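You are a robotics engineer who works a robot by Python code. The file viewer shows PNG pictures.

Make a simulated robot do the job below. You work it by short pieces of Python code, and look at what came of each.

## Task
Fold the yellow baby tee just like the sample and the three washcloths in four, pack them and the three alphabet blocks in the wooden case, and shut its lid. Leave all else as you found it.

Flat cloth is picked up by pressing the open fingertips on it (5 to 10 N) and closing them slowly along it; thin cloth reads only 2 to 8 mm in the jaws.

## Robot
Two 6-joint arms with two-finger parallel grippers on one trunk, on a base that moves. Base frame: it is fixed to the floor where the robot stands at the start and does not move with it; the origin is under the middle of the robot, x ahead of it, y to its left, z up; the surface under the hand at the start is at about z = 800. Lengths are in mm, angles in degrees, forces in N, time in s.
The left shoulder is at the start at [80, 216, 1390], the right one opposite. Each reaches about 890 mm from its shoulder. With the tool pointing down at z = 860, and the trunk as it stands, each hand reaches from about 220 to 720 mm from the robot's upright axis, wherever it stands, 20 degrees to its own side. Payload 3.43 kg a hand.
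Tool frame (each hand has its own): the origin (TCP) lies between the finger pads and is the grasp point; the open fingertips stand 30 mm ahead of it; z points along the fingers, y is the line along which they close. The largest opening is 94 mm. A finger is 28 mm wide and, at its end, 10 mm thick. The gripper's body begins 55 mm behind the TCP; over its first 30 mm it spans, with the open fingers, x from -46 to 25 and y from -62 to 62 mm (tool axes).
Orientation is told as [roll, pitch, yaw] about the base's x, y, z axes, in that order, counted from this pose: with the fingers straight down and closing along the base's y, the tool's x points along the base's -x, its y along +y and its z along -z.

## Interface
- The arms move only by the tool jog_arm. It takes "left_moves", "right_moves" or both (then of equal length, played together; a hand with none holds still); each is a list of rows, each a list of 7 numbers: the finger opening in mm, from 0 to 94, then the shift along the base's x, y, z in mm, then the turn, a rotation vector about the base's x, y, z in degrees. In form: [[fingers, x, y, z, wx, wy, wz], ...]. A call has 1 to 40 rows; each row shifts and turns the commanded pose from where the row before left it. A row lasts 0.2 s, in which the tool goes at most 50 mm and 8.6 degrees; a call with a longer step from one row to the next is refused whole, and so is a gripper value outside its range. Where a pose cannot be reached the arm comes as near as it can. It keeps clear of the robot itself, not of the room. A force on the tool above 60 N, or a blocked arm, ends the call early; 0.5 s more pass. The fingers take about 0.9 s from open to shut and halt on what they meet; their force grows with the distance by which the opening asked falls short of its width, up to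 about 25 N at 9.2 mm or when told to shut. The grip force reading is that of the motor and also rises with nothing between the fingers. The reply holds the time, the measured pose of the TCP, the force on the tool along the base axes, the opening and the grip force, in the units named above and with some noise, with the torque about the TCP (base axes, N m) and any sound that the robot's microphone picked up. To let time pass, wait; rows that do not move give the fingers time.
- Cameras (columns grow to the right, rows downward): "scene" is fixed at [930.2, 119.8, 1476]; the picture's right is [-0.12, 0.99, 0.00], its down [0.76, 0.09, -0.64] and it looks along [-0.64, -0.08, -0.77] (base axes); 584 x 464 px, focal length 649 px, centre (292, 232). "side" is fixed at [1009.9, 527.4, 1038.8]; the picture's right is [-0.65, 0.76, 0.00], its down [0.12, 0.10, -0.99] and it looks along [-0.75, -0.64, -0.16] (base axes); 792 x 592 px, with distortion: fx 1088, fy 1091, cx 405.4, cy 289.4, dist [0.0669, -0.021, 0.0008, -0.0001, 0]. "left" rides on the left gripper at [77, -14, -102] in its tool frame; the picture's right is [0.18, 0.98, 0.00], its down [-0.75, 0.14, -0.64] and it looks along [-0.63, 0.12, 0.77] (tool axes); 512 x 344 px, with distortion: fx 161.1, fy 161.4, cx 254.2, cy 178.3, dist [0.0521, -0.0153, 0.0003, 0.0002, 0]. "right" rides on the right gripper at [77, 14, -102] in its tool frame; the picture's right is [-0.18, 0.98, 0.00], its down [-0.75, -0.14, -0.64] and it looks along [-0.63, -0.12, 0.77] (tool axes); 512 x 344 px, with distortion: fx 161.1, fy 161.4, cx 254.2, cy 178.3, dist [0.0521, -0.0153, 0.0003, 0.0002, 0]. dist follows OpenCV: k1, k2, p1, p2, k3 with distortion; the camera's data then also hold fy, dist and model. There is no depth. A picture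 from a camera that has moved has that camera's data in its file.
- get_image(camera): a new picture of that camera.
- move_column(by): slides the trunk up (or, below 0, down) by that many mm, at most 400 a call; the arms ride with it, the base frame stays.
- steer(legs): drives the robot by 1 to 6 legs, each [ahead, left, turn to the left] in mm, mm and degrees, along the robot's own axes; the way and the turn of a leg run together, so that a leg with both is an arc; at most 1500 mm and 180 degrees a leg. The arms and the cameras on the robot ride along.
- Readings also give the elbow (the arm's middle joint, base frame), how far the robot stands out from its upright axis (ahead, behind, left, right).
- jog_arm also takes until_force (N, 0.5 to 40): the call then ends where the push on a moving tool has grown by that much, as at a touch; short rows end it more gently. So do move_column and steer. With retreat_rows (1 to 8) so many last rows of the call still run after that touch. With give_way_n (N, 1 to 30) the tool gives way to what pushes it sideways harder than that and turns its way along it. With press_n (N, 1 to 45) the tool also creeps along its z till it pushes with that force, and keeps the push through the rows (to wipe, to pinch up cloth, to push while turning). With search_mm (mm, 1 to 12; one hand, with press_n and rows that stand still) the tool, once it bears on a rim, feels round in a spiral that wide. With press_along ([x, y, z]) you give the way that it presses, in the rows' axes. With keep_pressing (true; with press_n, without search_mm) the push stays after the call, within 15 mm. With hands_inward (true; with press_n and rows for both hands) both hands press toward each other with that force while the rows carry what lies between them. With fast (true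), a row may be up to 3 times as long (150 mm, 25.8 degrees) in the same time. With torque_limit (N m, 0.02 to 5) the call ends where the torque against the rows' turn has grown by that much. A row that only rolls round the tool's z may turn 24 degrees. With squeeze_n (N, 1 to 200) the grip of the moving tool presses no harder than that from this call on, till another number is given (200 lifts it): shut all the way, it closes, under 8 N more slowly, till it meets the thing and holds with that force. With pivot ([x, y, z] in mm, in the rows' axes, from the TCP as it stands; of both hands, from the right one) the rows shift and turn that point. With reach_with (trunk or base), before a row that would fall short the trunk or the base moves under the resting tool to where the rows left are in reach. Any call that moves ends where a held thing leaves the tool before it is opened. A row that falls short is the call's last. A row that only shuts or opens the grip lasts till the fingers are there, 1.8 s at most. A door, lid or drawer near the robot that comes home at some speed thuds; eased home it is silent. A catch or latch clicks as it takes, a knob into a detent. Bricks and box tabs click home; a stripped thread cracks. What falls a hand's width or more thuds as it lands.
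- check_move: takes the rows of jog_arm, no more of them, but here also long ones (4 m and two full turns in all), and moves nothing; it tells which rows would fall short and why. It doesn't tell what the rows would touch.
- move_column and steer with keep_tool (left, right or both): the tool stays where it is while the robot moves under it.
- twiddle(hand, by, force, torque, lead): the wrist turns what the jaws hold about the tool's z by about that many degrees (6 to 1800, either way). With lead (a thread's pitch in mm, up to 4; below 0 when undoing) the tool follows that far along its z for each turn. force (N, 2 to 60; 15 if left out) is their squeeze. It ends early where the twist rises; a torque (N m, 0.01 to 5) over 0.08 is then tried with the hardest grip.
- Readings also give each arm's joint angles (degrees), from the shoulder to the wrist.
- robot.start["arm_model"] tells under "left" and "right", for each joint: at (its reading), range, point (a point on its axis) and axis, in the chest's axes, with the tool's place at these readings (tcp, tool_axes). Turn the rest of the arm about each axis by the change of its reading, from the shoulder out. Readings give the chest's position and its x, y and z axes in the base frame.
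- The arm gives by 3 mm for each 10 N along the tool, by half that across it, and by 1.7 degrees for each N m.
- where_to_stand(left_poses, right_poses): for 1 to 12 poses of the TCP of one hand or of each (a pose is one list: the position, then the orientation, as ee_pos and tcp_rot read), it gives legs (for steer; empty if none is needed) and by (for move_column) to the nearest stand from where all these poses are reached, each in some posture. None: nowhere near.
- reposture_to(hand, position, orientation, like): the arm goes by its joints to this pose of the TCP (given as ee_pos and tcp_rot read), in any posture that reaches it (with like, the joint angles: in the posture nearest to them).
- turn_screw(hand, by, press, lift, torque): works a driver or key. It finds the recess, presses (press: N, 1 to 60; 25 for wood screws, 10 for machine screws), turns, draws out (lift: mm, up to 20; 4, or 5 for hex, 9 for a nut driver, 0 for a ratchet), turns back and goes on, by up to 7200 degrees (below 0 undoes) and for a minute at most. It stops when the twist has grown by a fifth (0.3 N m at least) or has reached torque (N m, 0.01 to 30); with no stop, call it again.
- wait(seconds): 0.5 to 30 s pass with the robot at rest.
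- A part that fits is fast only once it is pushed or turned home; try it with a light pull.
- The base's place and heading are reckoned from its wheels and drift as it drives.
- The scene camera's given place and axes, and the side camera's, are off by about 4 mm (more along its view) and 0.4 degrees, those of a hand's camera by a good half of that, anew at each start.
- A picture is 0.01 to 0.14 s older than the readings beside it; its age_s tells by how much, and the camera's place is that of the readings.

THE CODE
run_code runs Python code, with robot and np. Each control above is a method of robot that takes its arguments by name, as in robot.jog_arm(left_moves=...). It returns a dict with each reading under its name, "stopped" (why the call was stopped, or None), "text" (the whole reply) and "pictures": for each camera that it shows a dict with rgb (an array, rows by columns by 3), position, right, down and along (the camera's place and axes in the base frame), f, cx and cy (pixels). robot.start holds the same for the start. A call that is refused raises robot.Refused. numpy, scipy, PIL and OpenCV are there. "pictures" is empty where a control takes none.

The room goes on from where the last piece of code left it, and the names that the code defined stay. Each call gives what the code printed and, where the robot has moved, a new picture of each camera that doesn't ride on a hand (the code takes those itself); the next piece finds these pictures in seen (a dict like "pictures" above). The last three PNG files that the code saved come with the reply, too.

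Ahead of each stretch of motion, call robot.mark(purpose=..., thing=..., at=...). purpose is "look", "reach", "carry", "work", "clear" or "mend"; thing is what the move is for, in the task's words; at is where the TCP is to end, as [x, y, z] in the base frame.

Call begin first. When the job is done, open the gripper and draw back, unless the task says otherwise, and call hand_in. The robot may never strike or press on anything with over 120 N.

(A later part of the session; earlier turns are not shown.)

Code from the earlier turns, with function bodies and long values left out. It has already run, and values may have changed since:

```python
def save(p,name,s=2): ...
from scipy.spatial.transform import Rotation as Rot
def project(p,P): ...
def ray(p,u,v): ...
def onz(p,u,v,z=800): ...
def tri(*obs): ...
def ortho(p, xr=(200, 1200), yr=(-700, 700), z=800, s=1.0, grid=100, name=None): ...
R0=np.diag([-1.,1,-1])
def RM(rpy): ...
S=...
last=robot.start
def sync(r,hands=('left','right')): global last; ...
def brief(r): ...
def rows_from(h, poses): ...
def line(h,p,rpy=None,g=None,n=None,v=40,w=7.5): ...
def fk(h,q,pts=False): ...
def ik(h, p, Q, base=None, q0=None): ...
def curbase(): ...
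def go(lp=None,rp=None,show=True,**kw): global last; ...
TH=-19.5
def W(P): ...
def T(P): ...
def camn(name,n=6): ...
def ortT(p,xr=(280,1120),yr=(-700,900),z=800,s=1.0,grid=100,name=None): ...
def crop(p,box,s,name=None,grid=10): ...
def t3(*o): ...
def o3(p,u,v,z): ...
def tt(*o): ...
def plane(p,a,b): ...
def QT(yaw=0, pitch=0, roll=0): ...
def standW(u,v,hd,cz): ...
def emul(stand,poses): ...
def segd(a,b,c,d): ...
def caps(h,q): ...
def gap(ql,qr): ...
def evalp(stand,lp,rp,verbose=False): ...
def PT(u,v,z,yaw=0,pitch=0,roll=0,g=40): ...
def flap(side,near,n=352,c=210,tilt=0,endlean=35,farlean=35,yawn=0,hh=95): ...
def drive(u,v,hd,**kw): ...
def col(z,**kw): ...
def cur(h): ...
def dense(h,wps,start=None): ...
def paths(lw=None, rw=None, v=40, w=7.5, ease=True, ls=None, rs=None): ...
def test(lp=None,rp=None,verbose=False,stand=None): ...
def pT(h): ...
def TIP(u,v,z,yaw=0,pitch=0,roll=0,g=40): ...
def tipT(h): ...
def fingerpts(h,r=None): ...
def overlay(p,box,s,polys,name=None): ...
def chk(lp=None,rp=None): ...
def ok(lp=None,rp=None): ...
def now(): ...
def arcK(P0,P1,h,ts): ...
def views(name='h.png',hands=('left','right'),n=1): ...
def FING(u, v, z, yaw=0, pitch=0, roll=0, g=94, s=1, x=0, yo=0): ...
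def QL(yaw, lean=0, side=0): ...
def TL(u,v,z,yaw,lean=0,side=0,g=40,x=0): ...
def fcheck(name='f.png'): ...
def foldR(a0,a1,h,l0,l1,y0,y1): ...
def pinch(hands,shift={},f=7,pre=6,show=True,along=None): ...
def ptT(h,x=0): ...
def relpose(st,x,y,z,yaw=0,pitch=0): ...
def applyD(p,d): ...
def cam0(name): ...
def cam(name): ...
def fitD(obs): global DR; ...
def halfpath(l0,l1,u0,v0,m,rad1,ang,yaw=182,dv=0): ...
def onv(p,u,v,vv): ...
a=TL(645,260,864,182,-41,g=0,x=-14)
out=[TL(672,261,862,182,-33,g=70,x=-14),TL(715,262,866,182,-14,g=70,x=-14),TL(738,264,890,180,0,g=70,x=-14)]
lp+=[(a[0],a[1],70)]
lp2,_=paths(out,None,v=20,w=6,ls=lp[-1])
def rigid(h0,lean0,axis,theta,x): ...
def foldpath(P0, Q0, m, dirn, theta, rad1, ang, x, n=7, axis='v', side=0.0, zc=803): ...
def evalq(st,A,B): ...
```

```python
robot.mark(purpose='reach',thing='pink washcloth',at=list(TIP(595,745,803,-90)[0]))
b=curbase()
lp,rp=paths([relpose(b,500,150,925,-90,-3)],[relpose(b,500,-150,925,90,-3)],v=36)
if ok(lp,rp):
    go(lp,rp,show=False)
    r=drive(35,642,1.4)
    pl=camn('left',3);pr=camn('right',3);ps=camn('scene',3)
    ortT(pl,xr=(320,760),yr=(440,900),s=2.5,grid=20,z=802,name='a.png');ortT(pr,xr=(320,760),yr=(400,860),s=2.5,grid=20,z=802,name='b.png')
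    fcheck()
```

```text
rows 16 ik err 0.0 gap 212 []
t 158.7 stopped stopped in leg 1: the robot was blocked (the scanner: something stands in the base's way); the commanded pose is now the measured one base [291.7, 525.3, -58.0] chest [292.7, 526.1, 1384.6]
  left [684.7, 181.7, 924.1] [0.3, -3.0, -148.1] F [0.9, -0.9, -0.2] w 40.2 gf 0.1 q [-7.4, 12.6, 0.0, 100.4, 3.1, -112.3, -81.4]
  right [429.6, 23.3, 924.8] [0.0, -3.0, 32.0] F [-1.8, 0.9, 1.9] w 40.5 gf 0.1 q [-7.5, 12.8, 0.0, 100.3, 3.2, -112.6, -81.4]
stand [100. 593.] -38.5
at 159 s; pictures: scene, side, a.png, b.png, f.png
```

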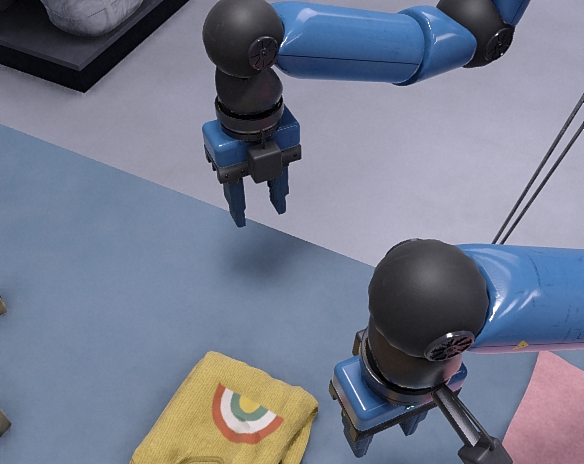

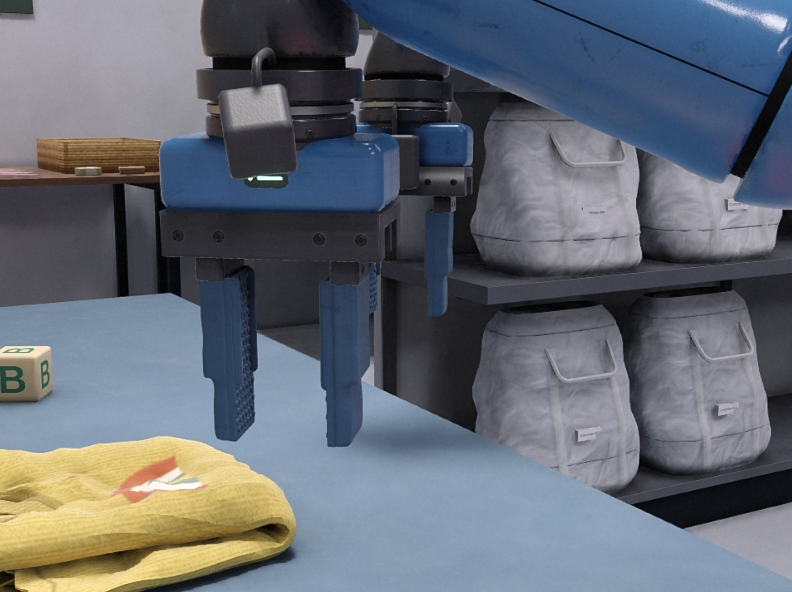

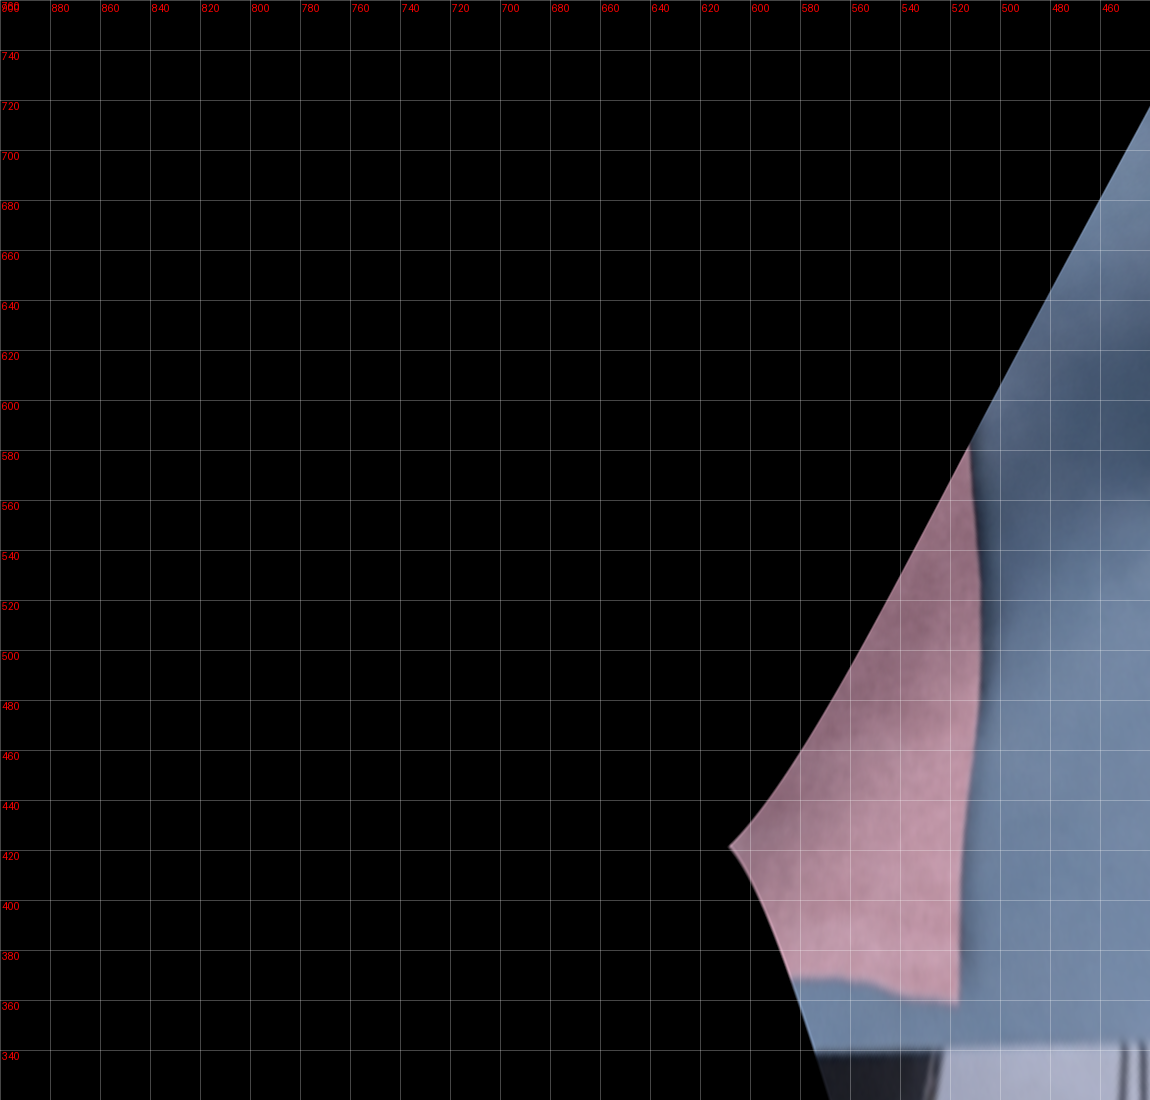

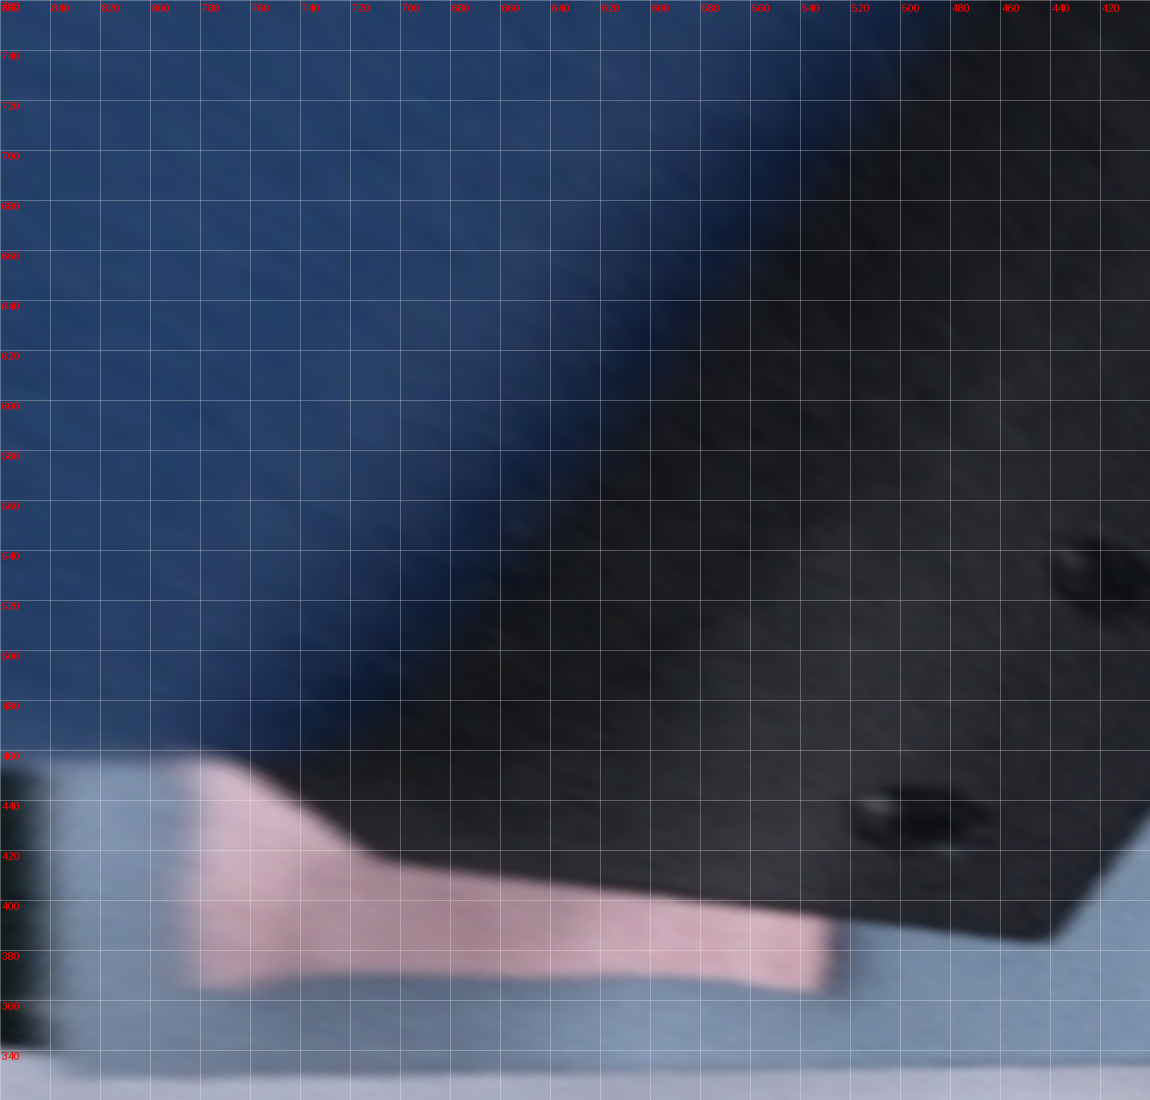

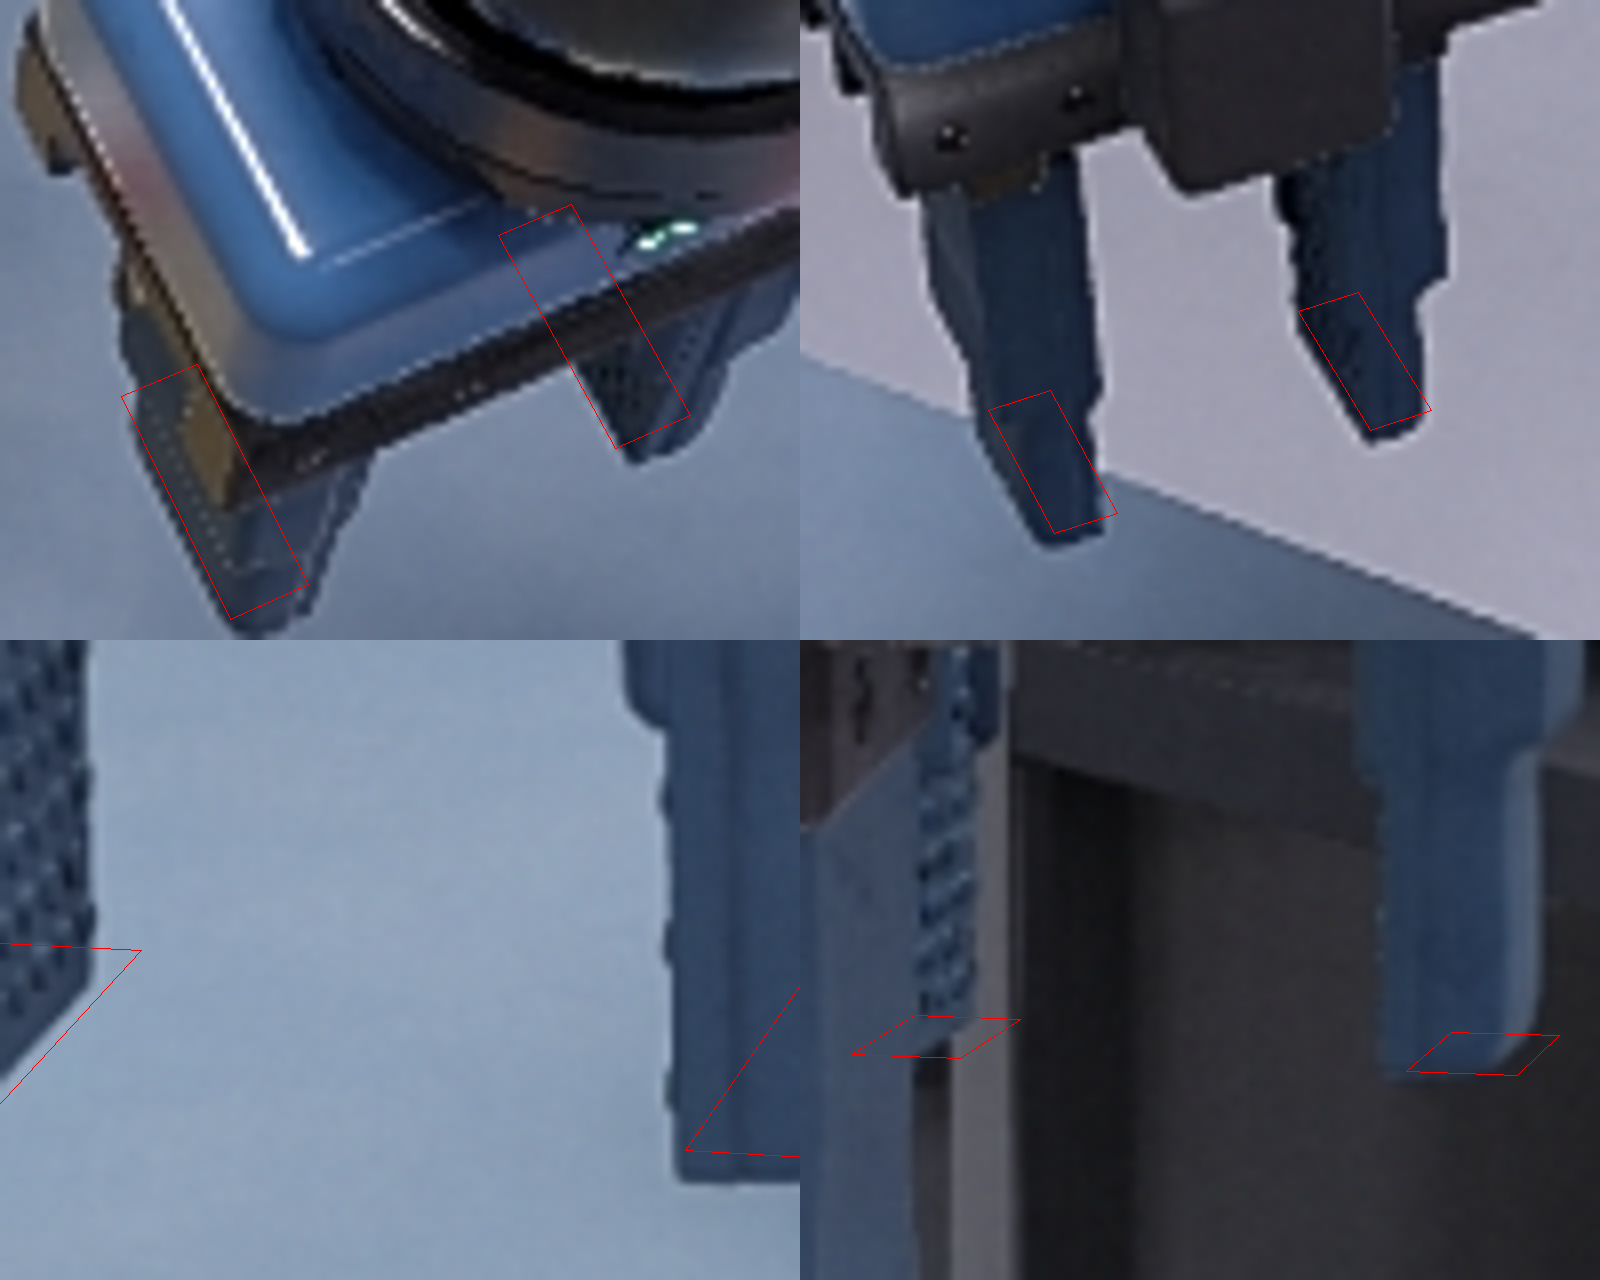

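```python
print(r['text'][:300]); print(r['stands out'])
save(pl,'l.png',3); save(pr,'r.png',3)
ortT(ps,xr=(480,780),yr=(120,400),s=3.5,grid=20,z=822,name='a.png')
```

```text
t: 158.7
left_ee_pos: [684.7, 181.7, 924.1]
left_tcp_rot: [0.3, -3.0, -148.1]
left_wrist_force: [0.9, -0.9, -0.2]
left_moment: [0.21, 0.17, 0.04]
left_grip_width: 40.2
left_gripper_force: 0.1
left_joint angles: [-7.4, 12.6, 0.0, 100.4, 3.1, -112.3, -81.4]
left_elbow: [566.0, 468.0, 1039.0]
right_ee_
[550.0, 390.0, 370.0, 360.0]
at 159 s; pictures: l.png, r.png, a.png
```

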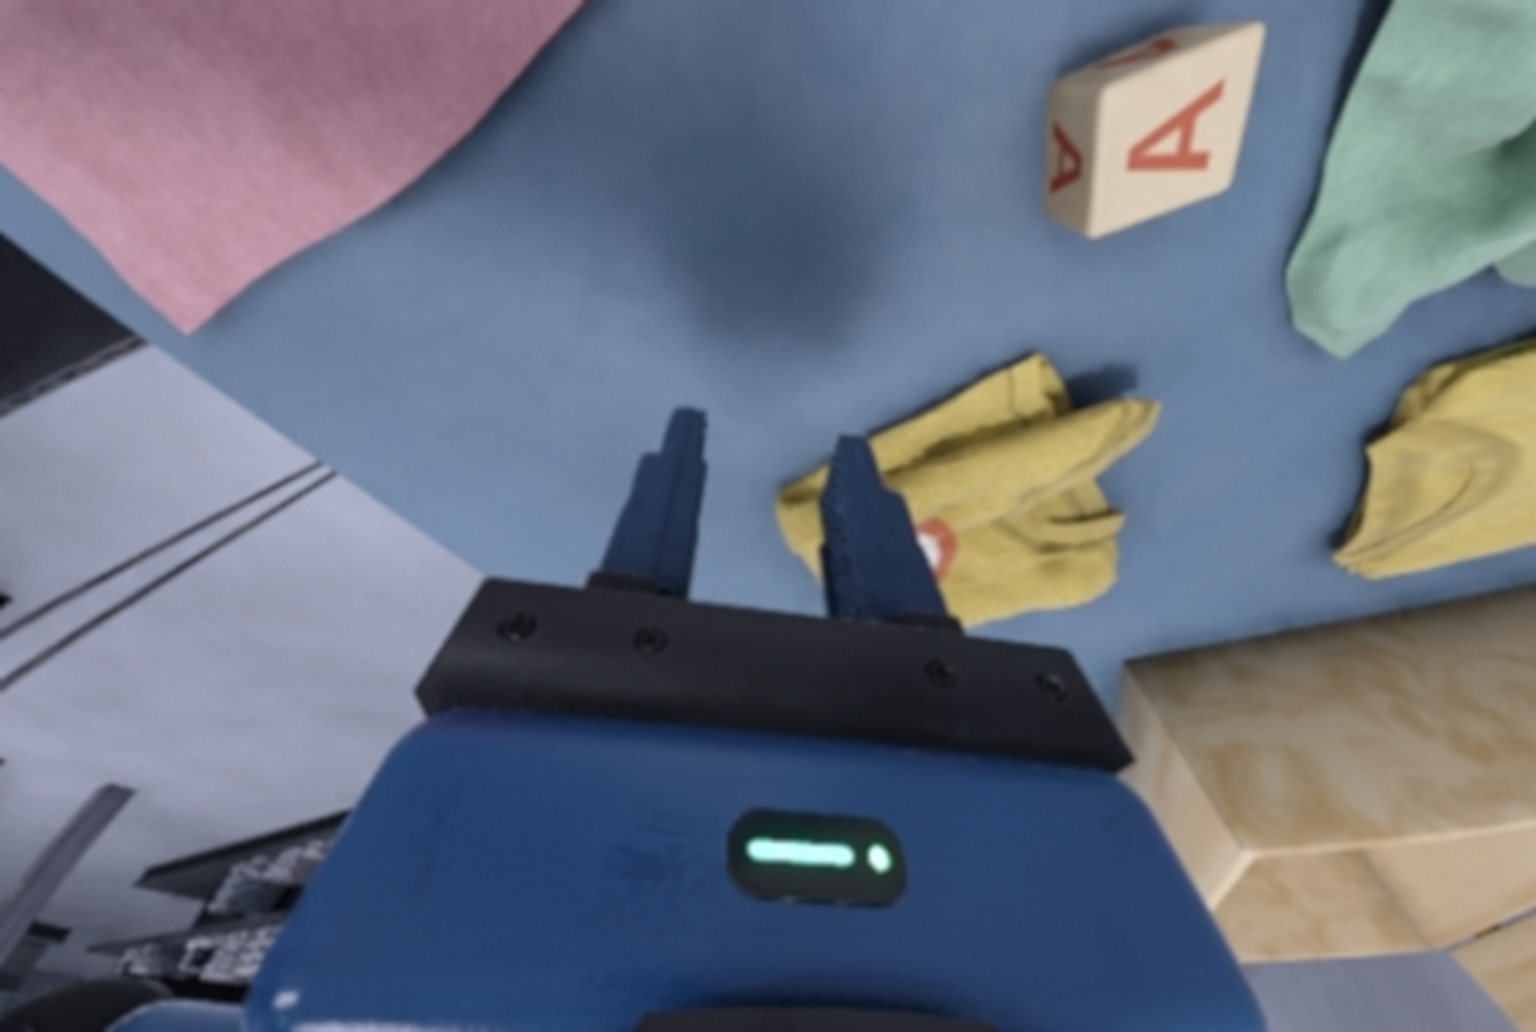

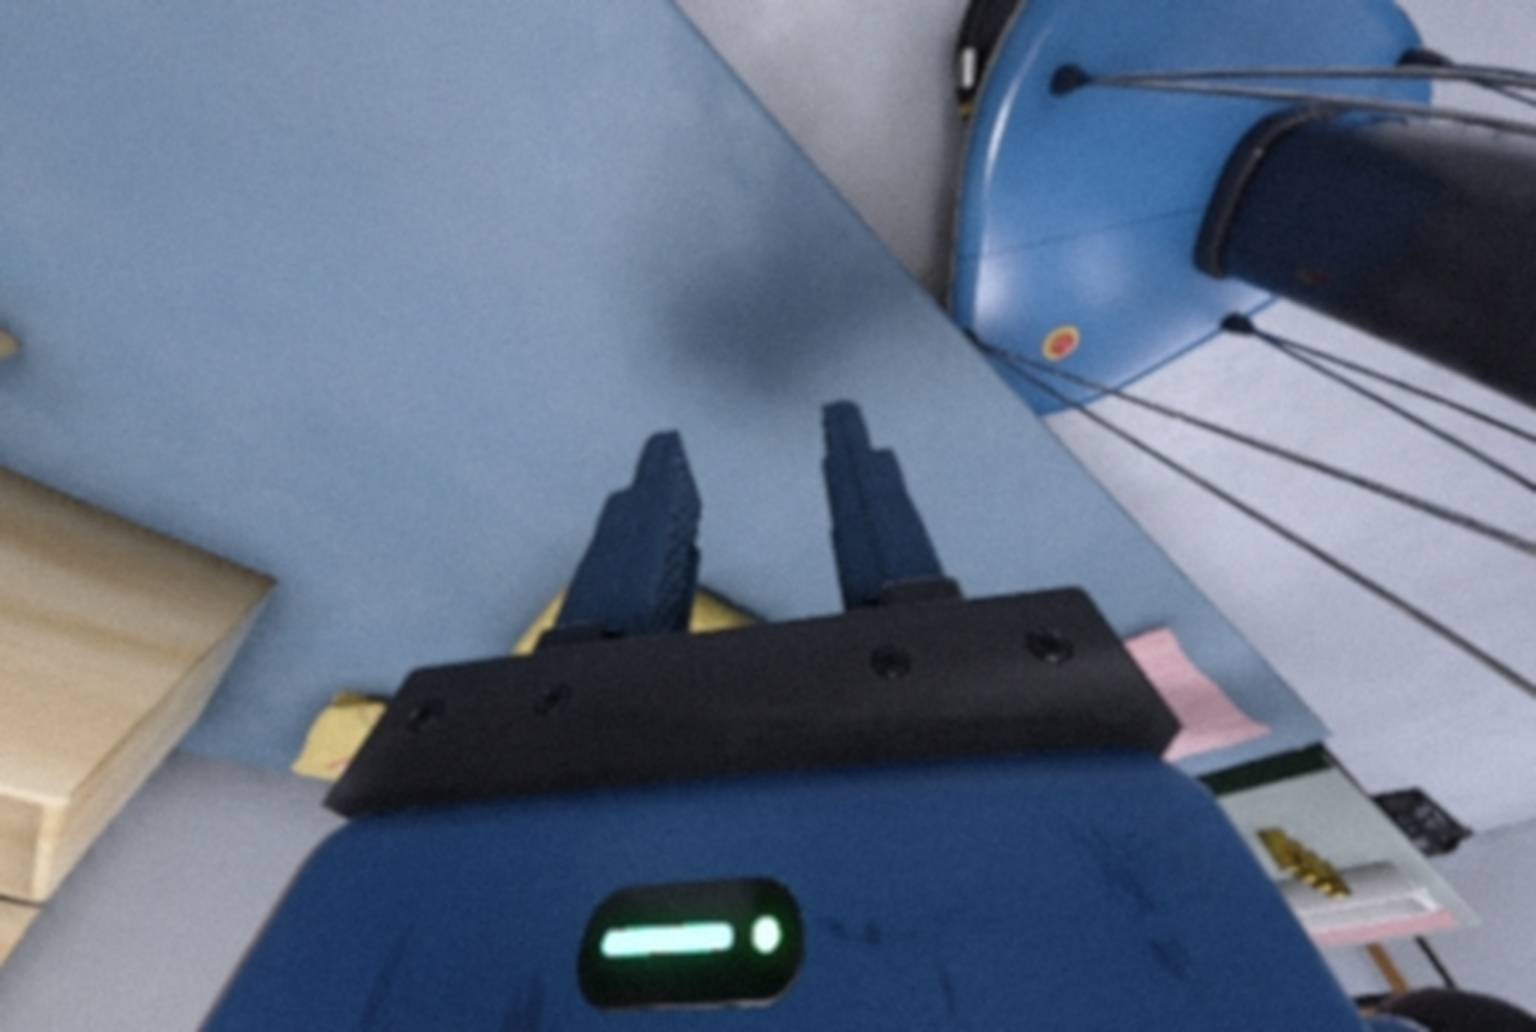

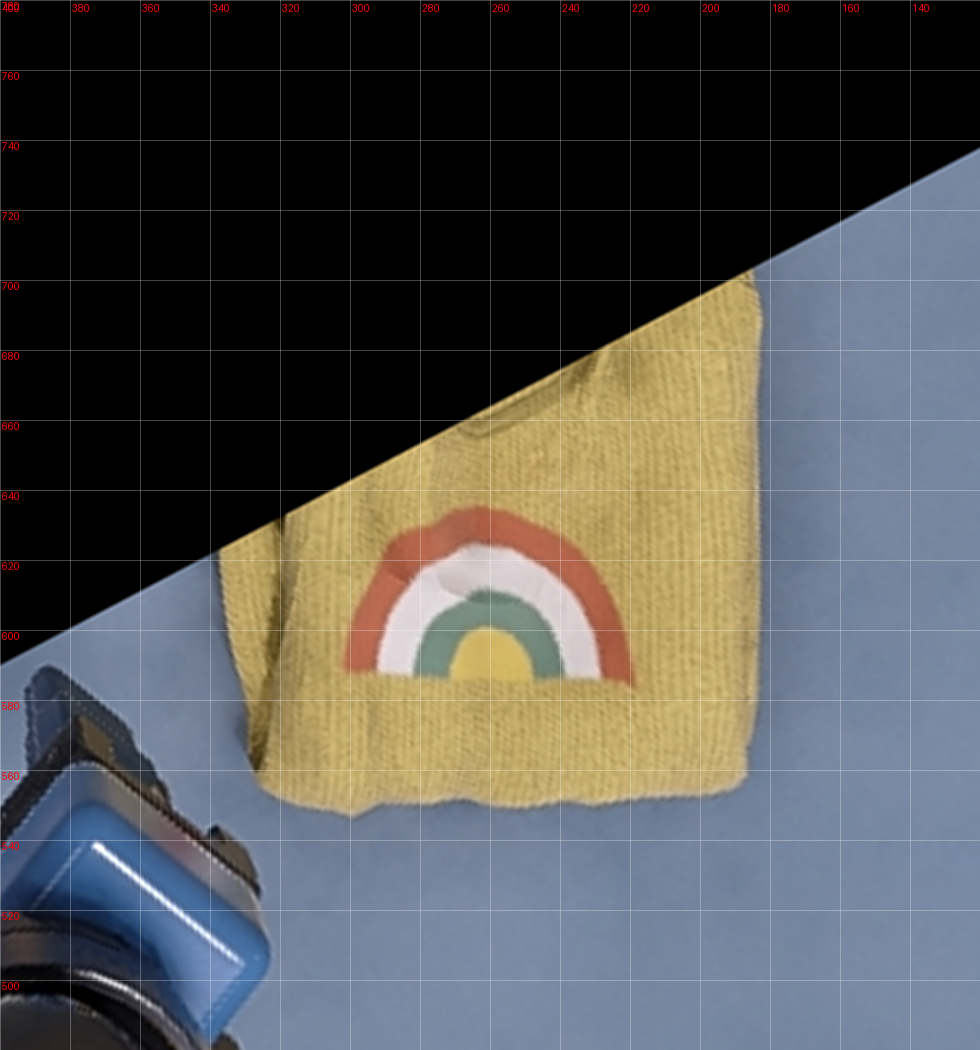

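```python
def drive2(stands,**kw):
    x,y,h=last['robot x, y, heading']; legs=[]
    for u,v,hd in stands:
        tgt=W([u,v,0]); th=np.radians(hd+TH-h)
        d=Rot.from_euler('z',-h,degrees=True).apply([tgt[0]-x,tgt[1]-y,0])[:2]
        V=np.eye(2) if abs(th)<1e-4 else np.array([[np.sin(th),-(1-np.cos(th))],[1-np.cos(th),np.sin(th)]])/th
        a=np.linalg.solve(V,d); legs.append([float(a[0]),float(a[1]),float(np.degrees(th))]); x,y,h=tgt[0],tgt[1],hd+TH
    r=robot.steer(legs=legs,**kw); sync(r); brief(r)
    x,y,h=r['robot x, y, heading']; print('stand',np.round(T([x,y,0])[:2]),round(h-TH,1)); return r
r=drive2([(20,590,-36),(30,640,2)])
pl=camn('left',3);pr=camn('right',3);ps=camn('scene',3)
ortT(pl,xr=(320,760),yr=(440,900),s=2.5,grid=20,z=802,name='a.png');ortT(pr,xr=(320,760),yr=(400,860),s=2.5,grid=20,z=802,name='b.png')
```

```text
t 161.8 stopped None base [242.9, 592.2, -18.2] chest [243.5, 592.4, 1384.6]
  left [765.1, 576.7, 924.3] [0.3, -2.9, -108.5] F [0.4, -0.6, 0.6] w 40.2 gf 0.0 q [-7.4, 12.6, 0.0, 100.4, 3.2, -112.3, -81.4]
  right [669.3, 292.2, 924.6] [0.0, -3.0, 71.6] F [-0.5, 0.6, 0.5] w 40.5 gf 0.1 q [-7.5, 12.8, 0.0, 100.3, 3.2, -112.6, -81.4]
stand [ 31. 639.] 1.3
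at 162 s; pictures: scene, side, a.png, b.png
```

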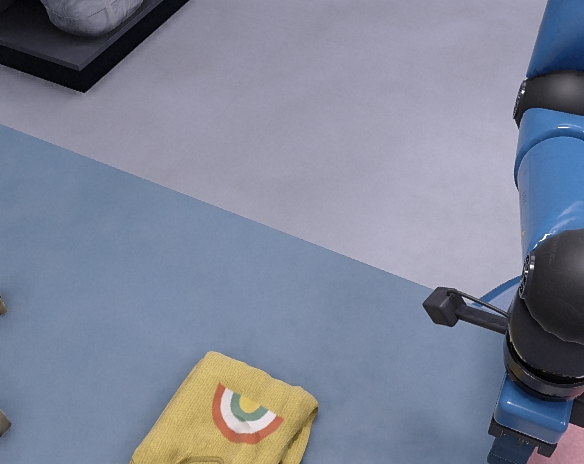

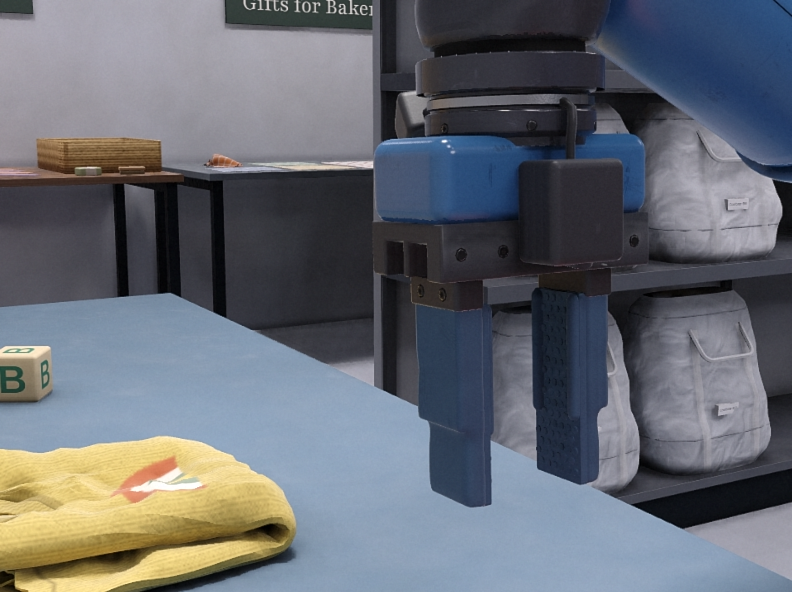

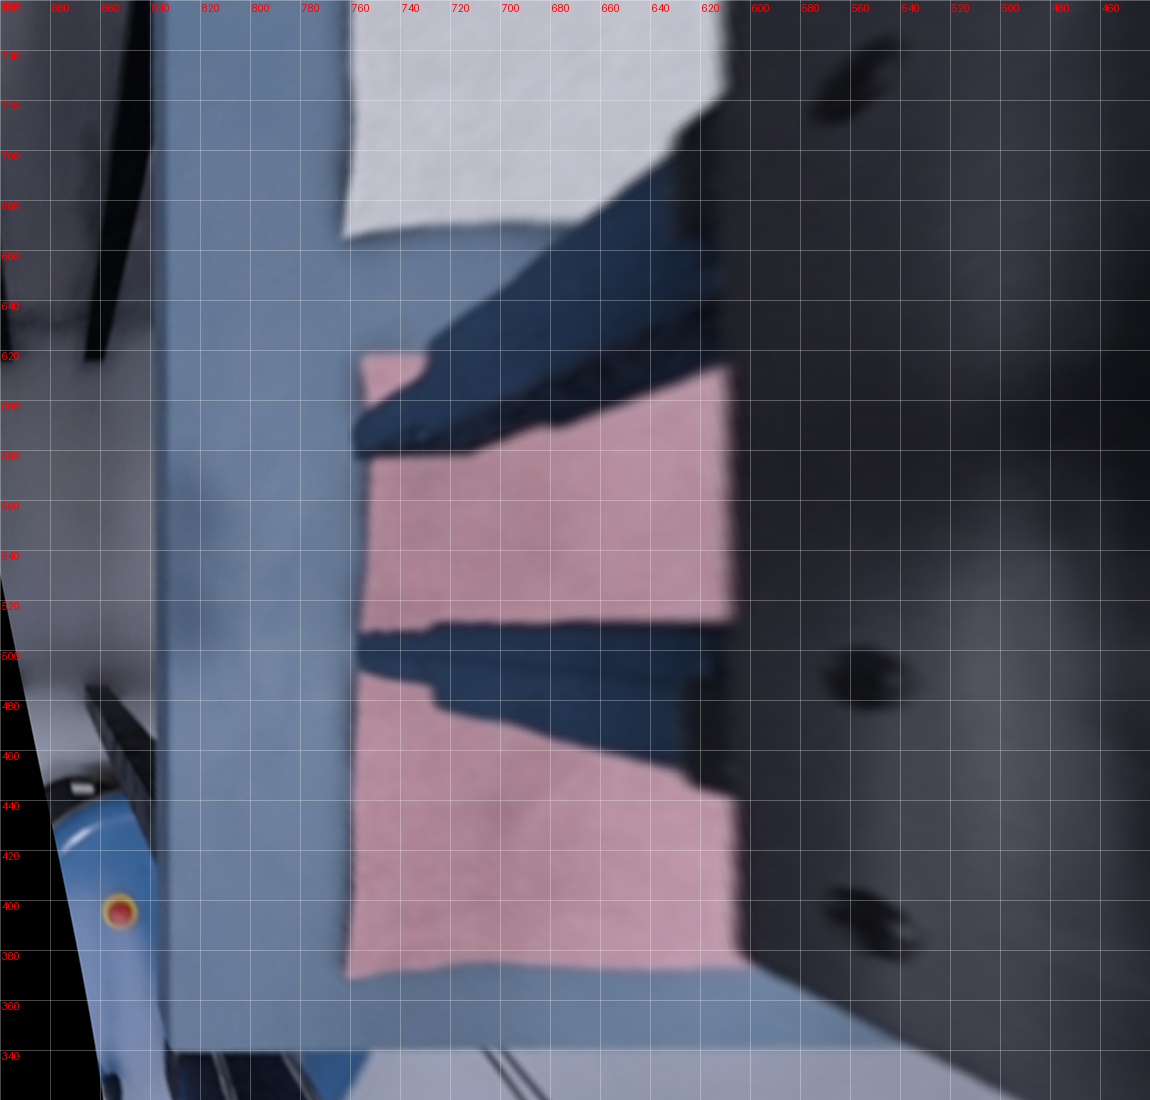

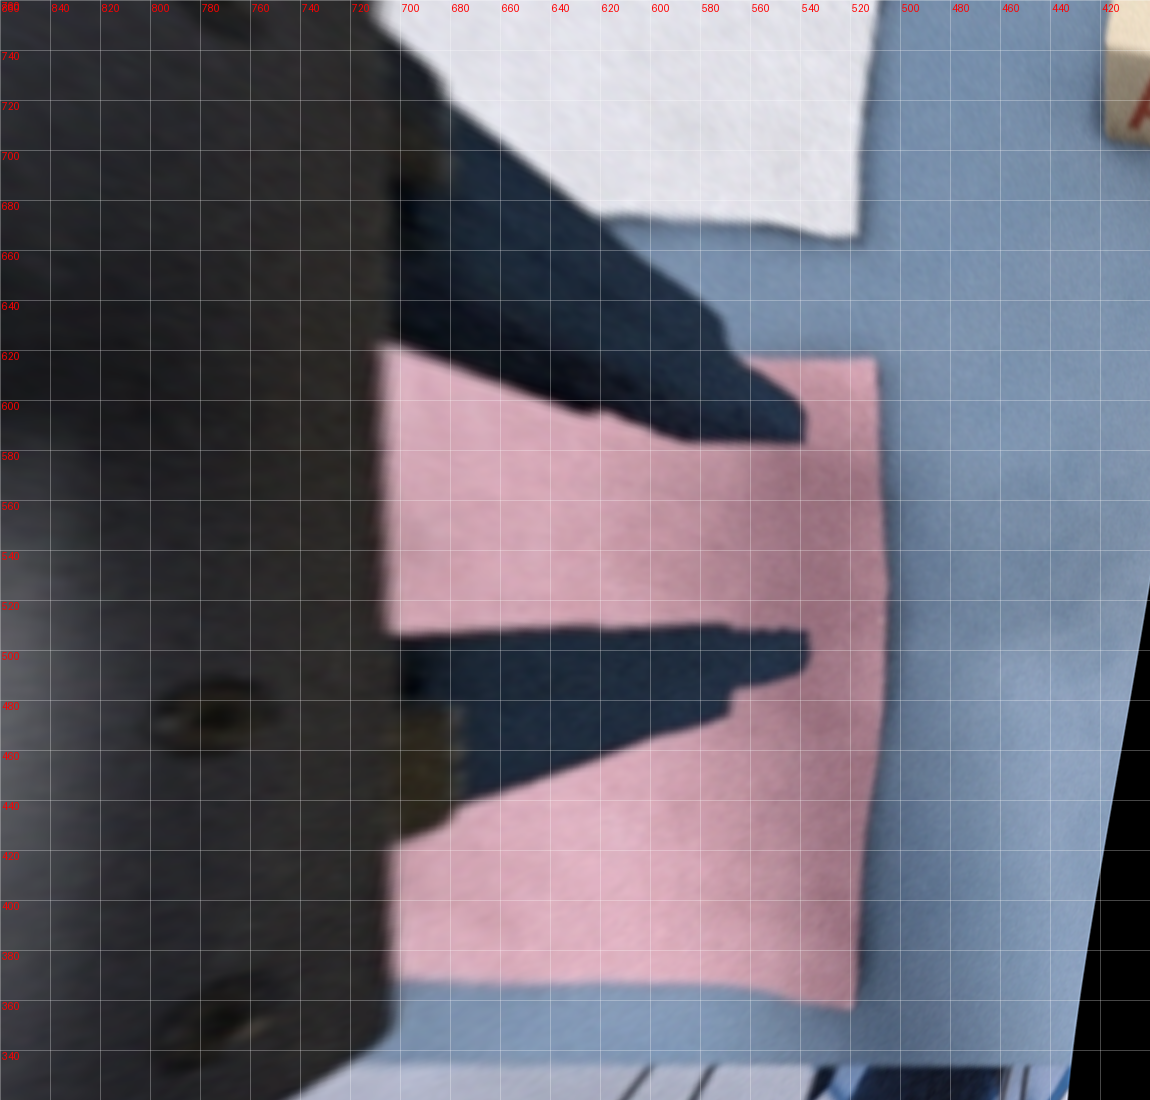

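```python
def foldP(a0,a1,h,Qf,n=6):
    ts=np.linspace(0,1,n+1)[1:]
    return [TIP(*q,*Qf(t),g=0) for q,t in zip(arcK(a0,a1,h,ts),ts)]
for pt in(50,45,40):
    A=foldP([581,743,802],[407,748,816],62,lambda t:(-90,-pt*t,0)); B=foldP([579,523,802],[401,531,816],62,lambda t:(90,-pt*t,0))
    print(pt); lp,rp=paths(A,B,v=22); ok(lp,rp)
lp,rp=paths([TIP(590,748,835,-90,g=32),TIP(594,743,806,-90,g=32)],[TIP(588,519,835,90,g=32),TIP(592.5,523,806,90,g=32)],v=26)
if ok(lp,rp):
    go(lp,rp,show=False)
    r=pinch(('left','right'),{'left':[-13,0],'right':[-13,0]},f=6); views()
```

```text
50
rows 16 ik err 0.0 gap 121 []
45
rows 15 ik err 0.0 gap 121 []
40
rows 15 ik err 0.0 gap 121 []
rows 6 ik err 0.0 gap 124 []
touch 0 [('left', [594.1, 744.2, 801.9], [1.0, -0.3, 5.6]), ('right', [592.1, 523.6, 801.3], [-0.7, 0.4, 4.6])]
t 167.2 stopped None base [243.0, 592.4, -18.2] chest [242.8, 594.1, 1384.6]
  left [796.2, 507.1, 831.9] [0.4, -0.1, -109.4] F [2.3, 0.6, 6.9] w 2.4 gf 23.1 q [-14.5, 21.6, 0.0, 70.7, 0.0, -91.9, -76.3]
  right [721.4, 300.7, 831.4] [-0.1, 0.1, 70.6] F [0.0, -1.3, 6.3] w 0.0 gf 19.9 q [-10.9, 19.5, 0.0, 73.7, -0.1, -93.1, -78.2]
at 167 s; pictures: scene, side, h.png
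```

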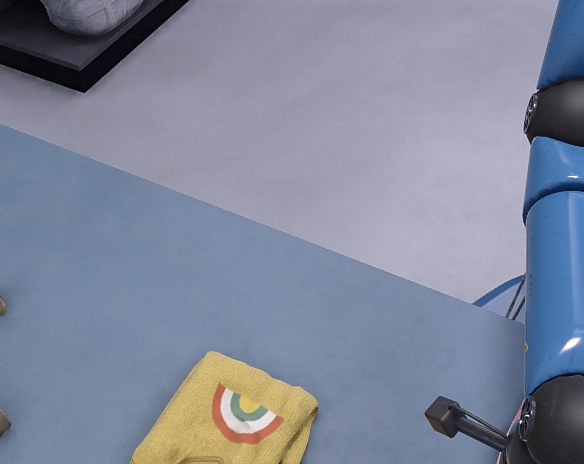

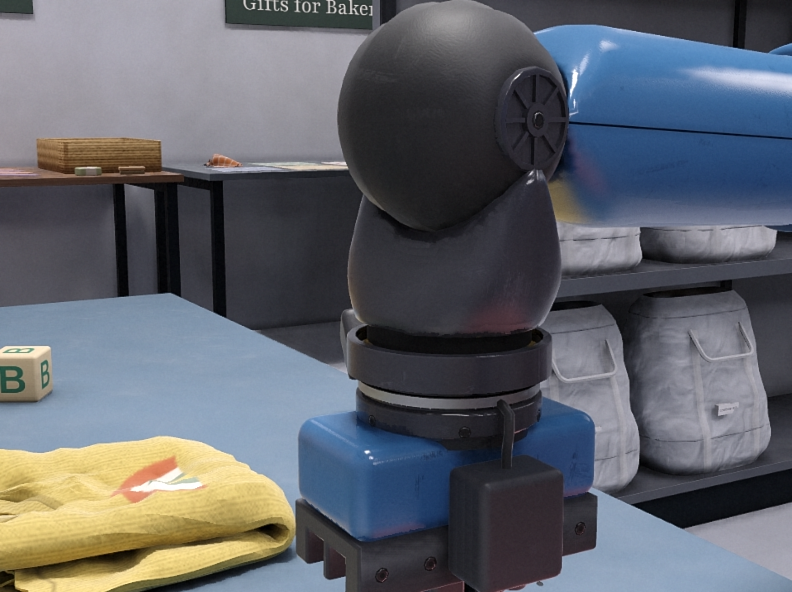

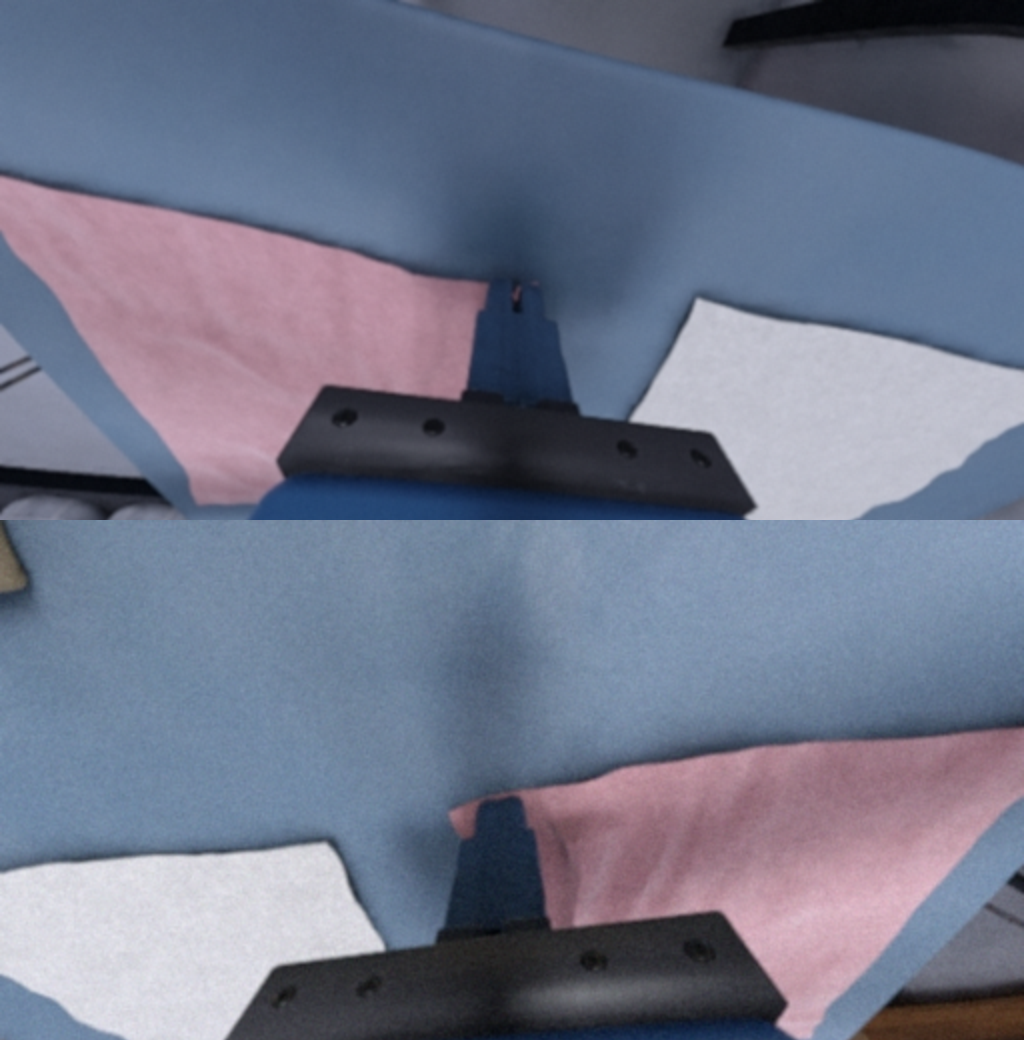

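```python
robot.mark(purpose='mend',thing='pink washcloth',at=list(TIP(575,523,803,90)[0]))
rp=[TIP(579,523,812,90,g=0),TIP(577,523,822,90,g=42),TIP(575,523,825,90,g=42)]
r=go(None,rp)
pr=camn('right',4); ortT(pr,xr=(340,680),yr=(440,700),s=3.5,grid=20,z=802,name='b.png')
```

```text
t 168.3 stopped None base [243.0, 592.4, -18.2] chest [243.2, 593.8, 1384.6]
  left [796.3, 507.0, 831.8] [0.3, -0.1, -109.4] F [1.4, 1.2, 7.7] w 2.4 gf 23.3 q [-14.5, 21.6, 0.0, 70.7, 0.0, -92.0, -76.4]
  right [715.2, 301.0, 852.3] [-0.1, 0.0, 70.6] F [0.2, 0.5, 0.3] w 41.7 gf 0.1 q [-10.8, 18.3, 0.0, 79.3, 0.0, -97.5, -78.3]
at 168 s; pictures: scene, side, b.png
```

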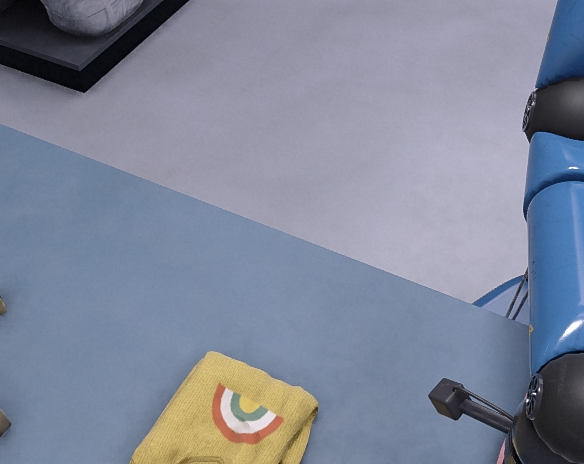

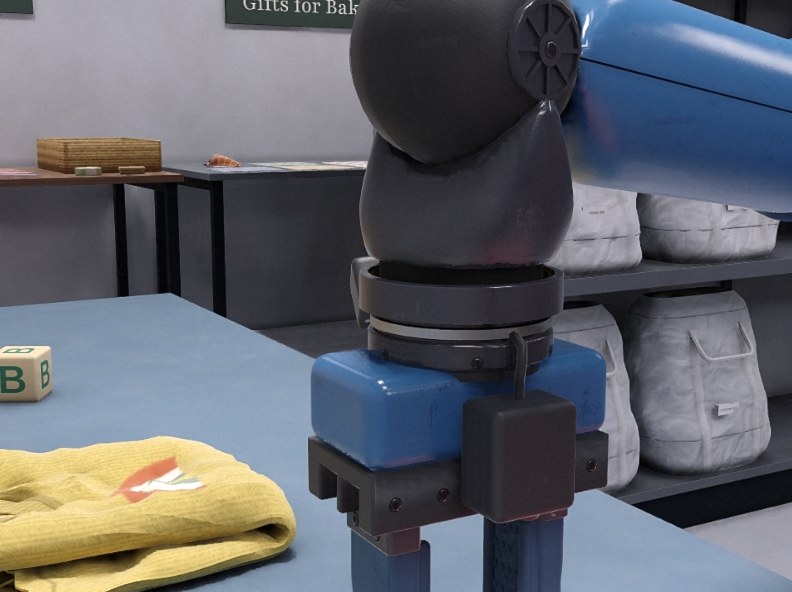

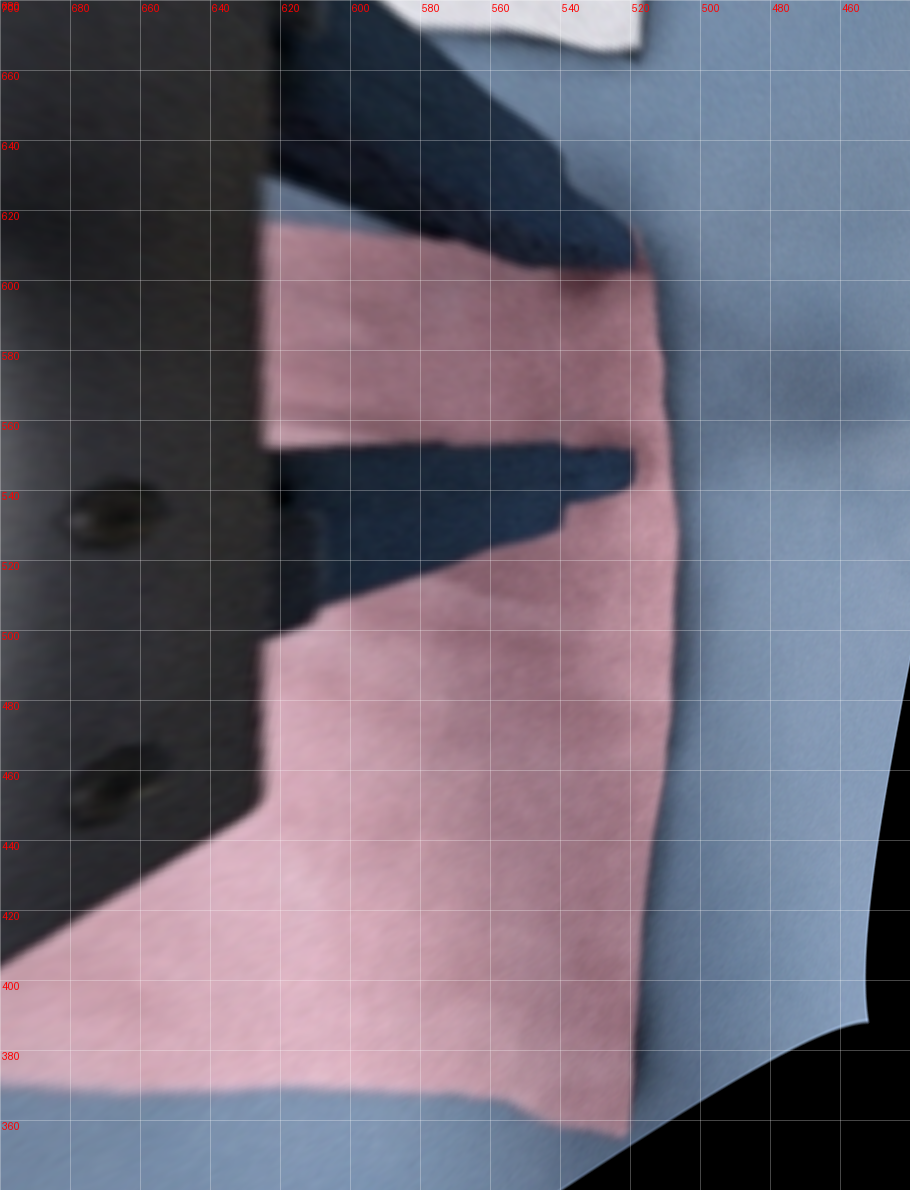

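```python
def pinch(hands,shift={},f=8,pre=6,show=True,along=None,step=6):
    kw=dict(press_n=f); 
    if along is not None: kw['press_along']=along
    a={h:[cur(h)]*pre for h in hands}
    r=go(a.get('left'),a.get('right'),show=False,**kw)
    k=0
    while min(r[h+'_wrist_force'][2] for h in hands)<f-2.5 and k<3:
        a={h:[cur(h)]*3 for h in hands}; r=go(a.get('left'),a.get('right'),show=False,**kw); k+=1
    print('touch',k,[(h,tipT(h).tolist(),r[h+'_wrist_force']) for h in hands])
    g0=max(S[h]['g'] for h in hands); n=max(4,int(round(g0/step)))
    a={}
    for h in hands:
        p,Q,g=cur(h); d=W(np.r_[shift.get(h,[0,0]),0])
        a[h]=[(p+d*np.clip((i-2)/n,0,1),Q,g*max(0,1-i/n)) for i in range(1,n+4)]
    r=go(a.get('left'),a.get('right'),show=show,**kw); return r
_,rp=paths(None,[TIP(582,527,805,90,g=42)],v=12)
go(None,rp,show=False)
r=pinch(('right',),{'right':[-12,0]},f=8.5); views()
pr=camn('right',4); ortT(pr,xr=(340,680),yr=(440,700),s=3,grid=20,z=802,name='b.png')
pl=camn('left',4); ortT(pl,xr=(340,680),yr=(580,840),s=3,grid=20,z=802,name='a.png')
```

```text
touch 0 [('right', [581.4, 526.2, 801.3], [-1.3, -0.4, 8.5])]
t 174.5 stopped None base [243.0, 592.4, -18.2] chest [242.6, 594.2, 1384.6]
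  left [795.8, 507.3, 831.9] [0.3, -0.1, -109.4] F [1.4, 0.8, 7.1] w 2.4 gf 23.4 q [-14.5, 21.5, 0.0, 70.7, 0.0, -92.0, -76.3]
  right [713.7, 306.2, 831.4] [-0.4, -0.1, 70.5] F [1.9, -0.9, 9.1] w 2.7 gf 9.6 q [-11.4, 17.9, 0.0, 76.1, 0.0, -93.6, -77.7]
at 175 s; pictures: scene, side, h.png, b.png, a.png
```

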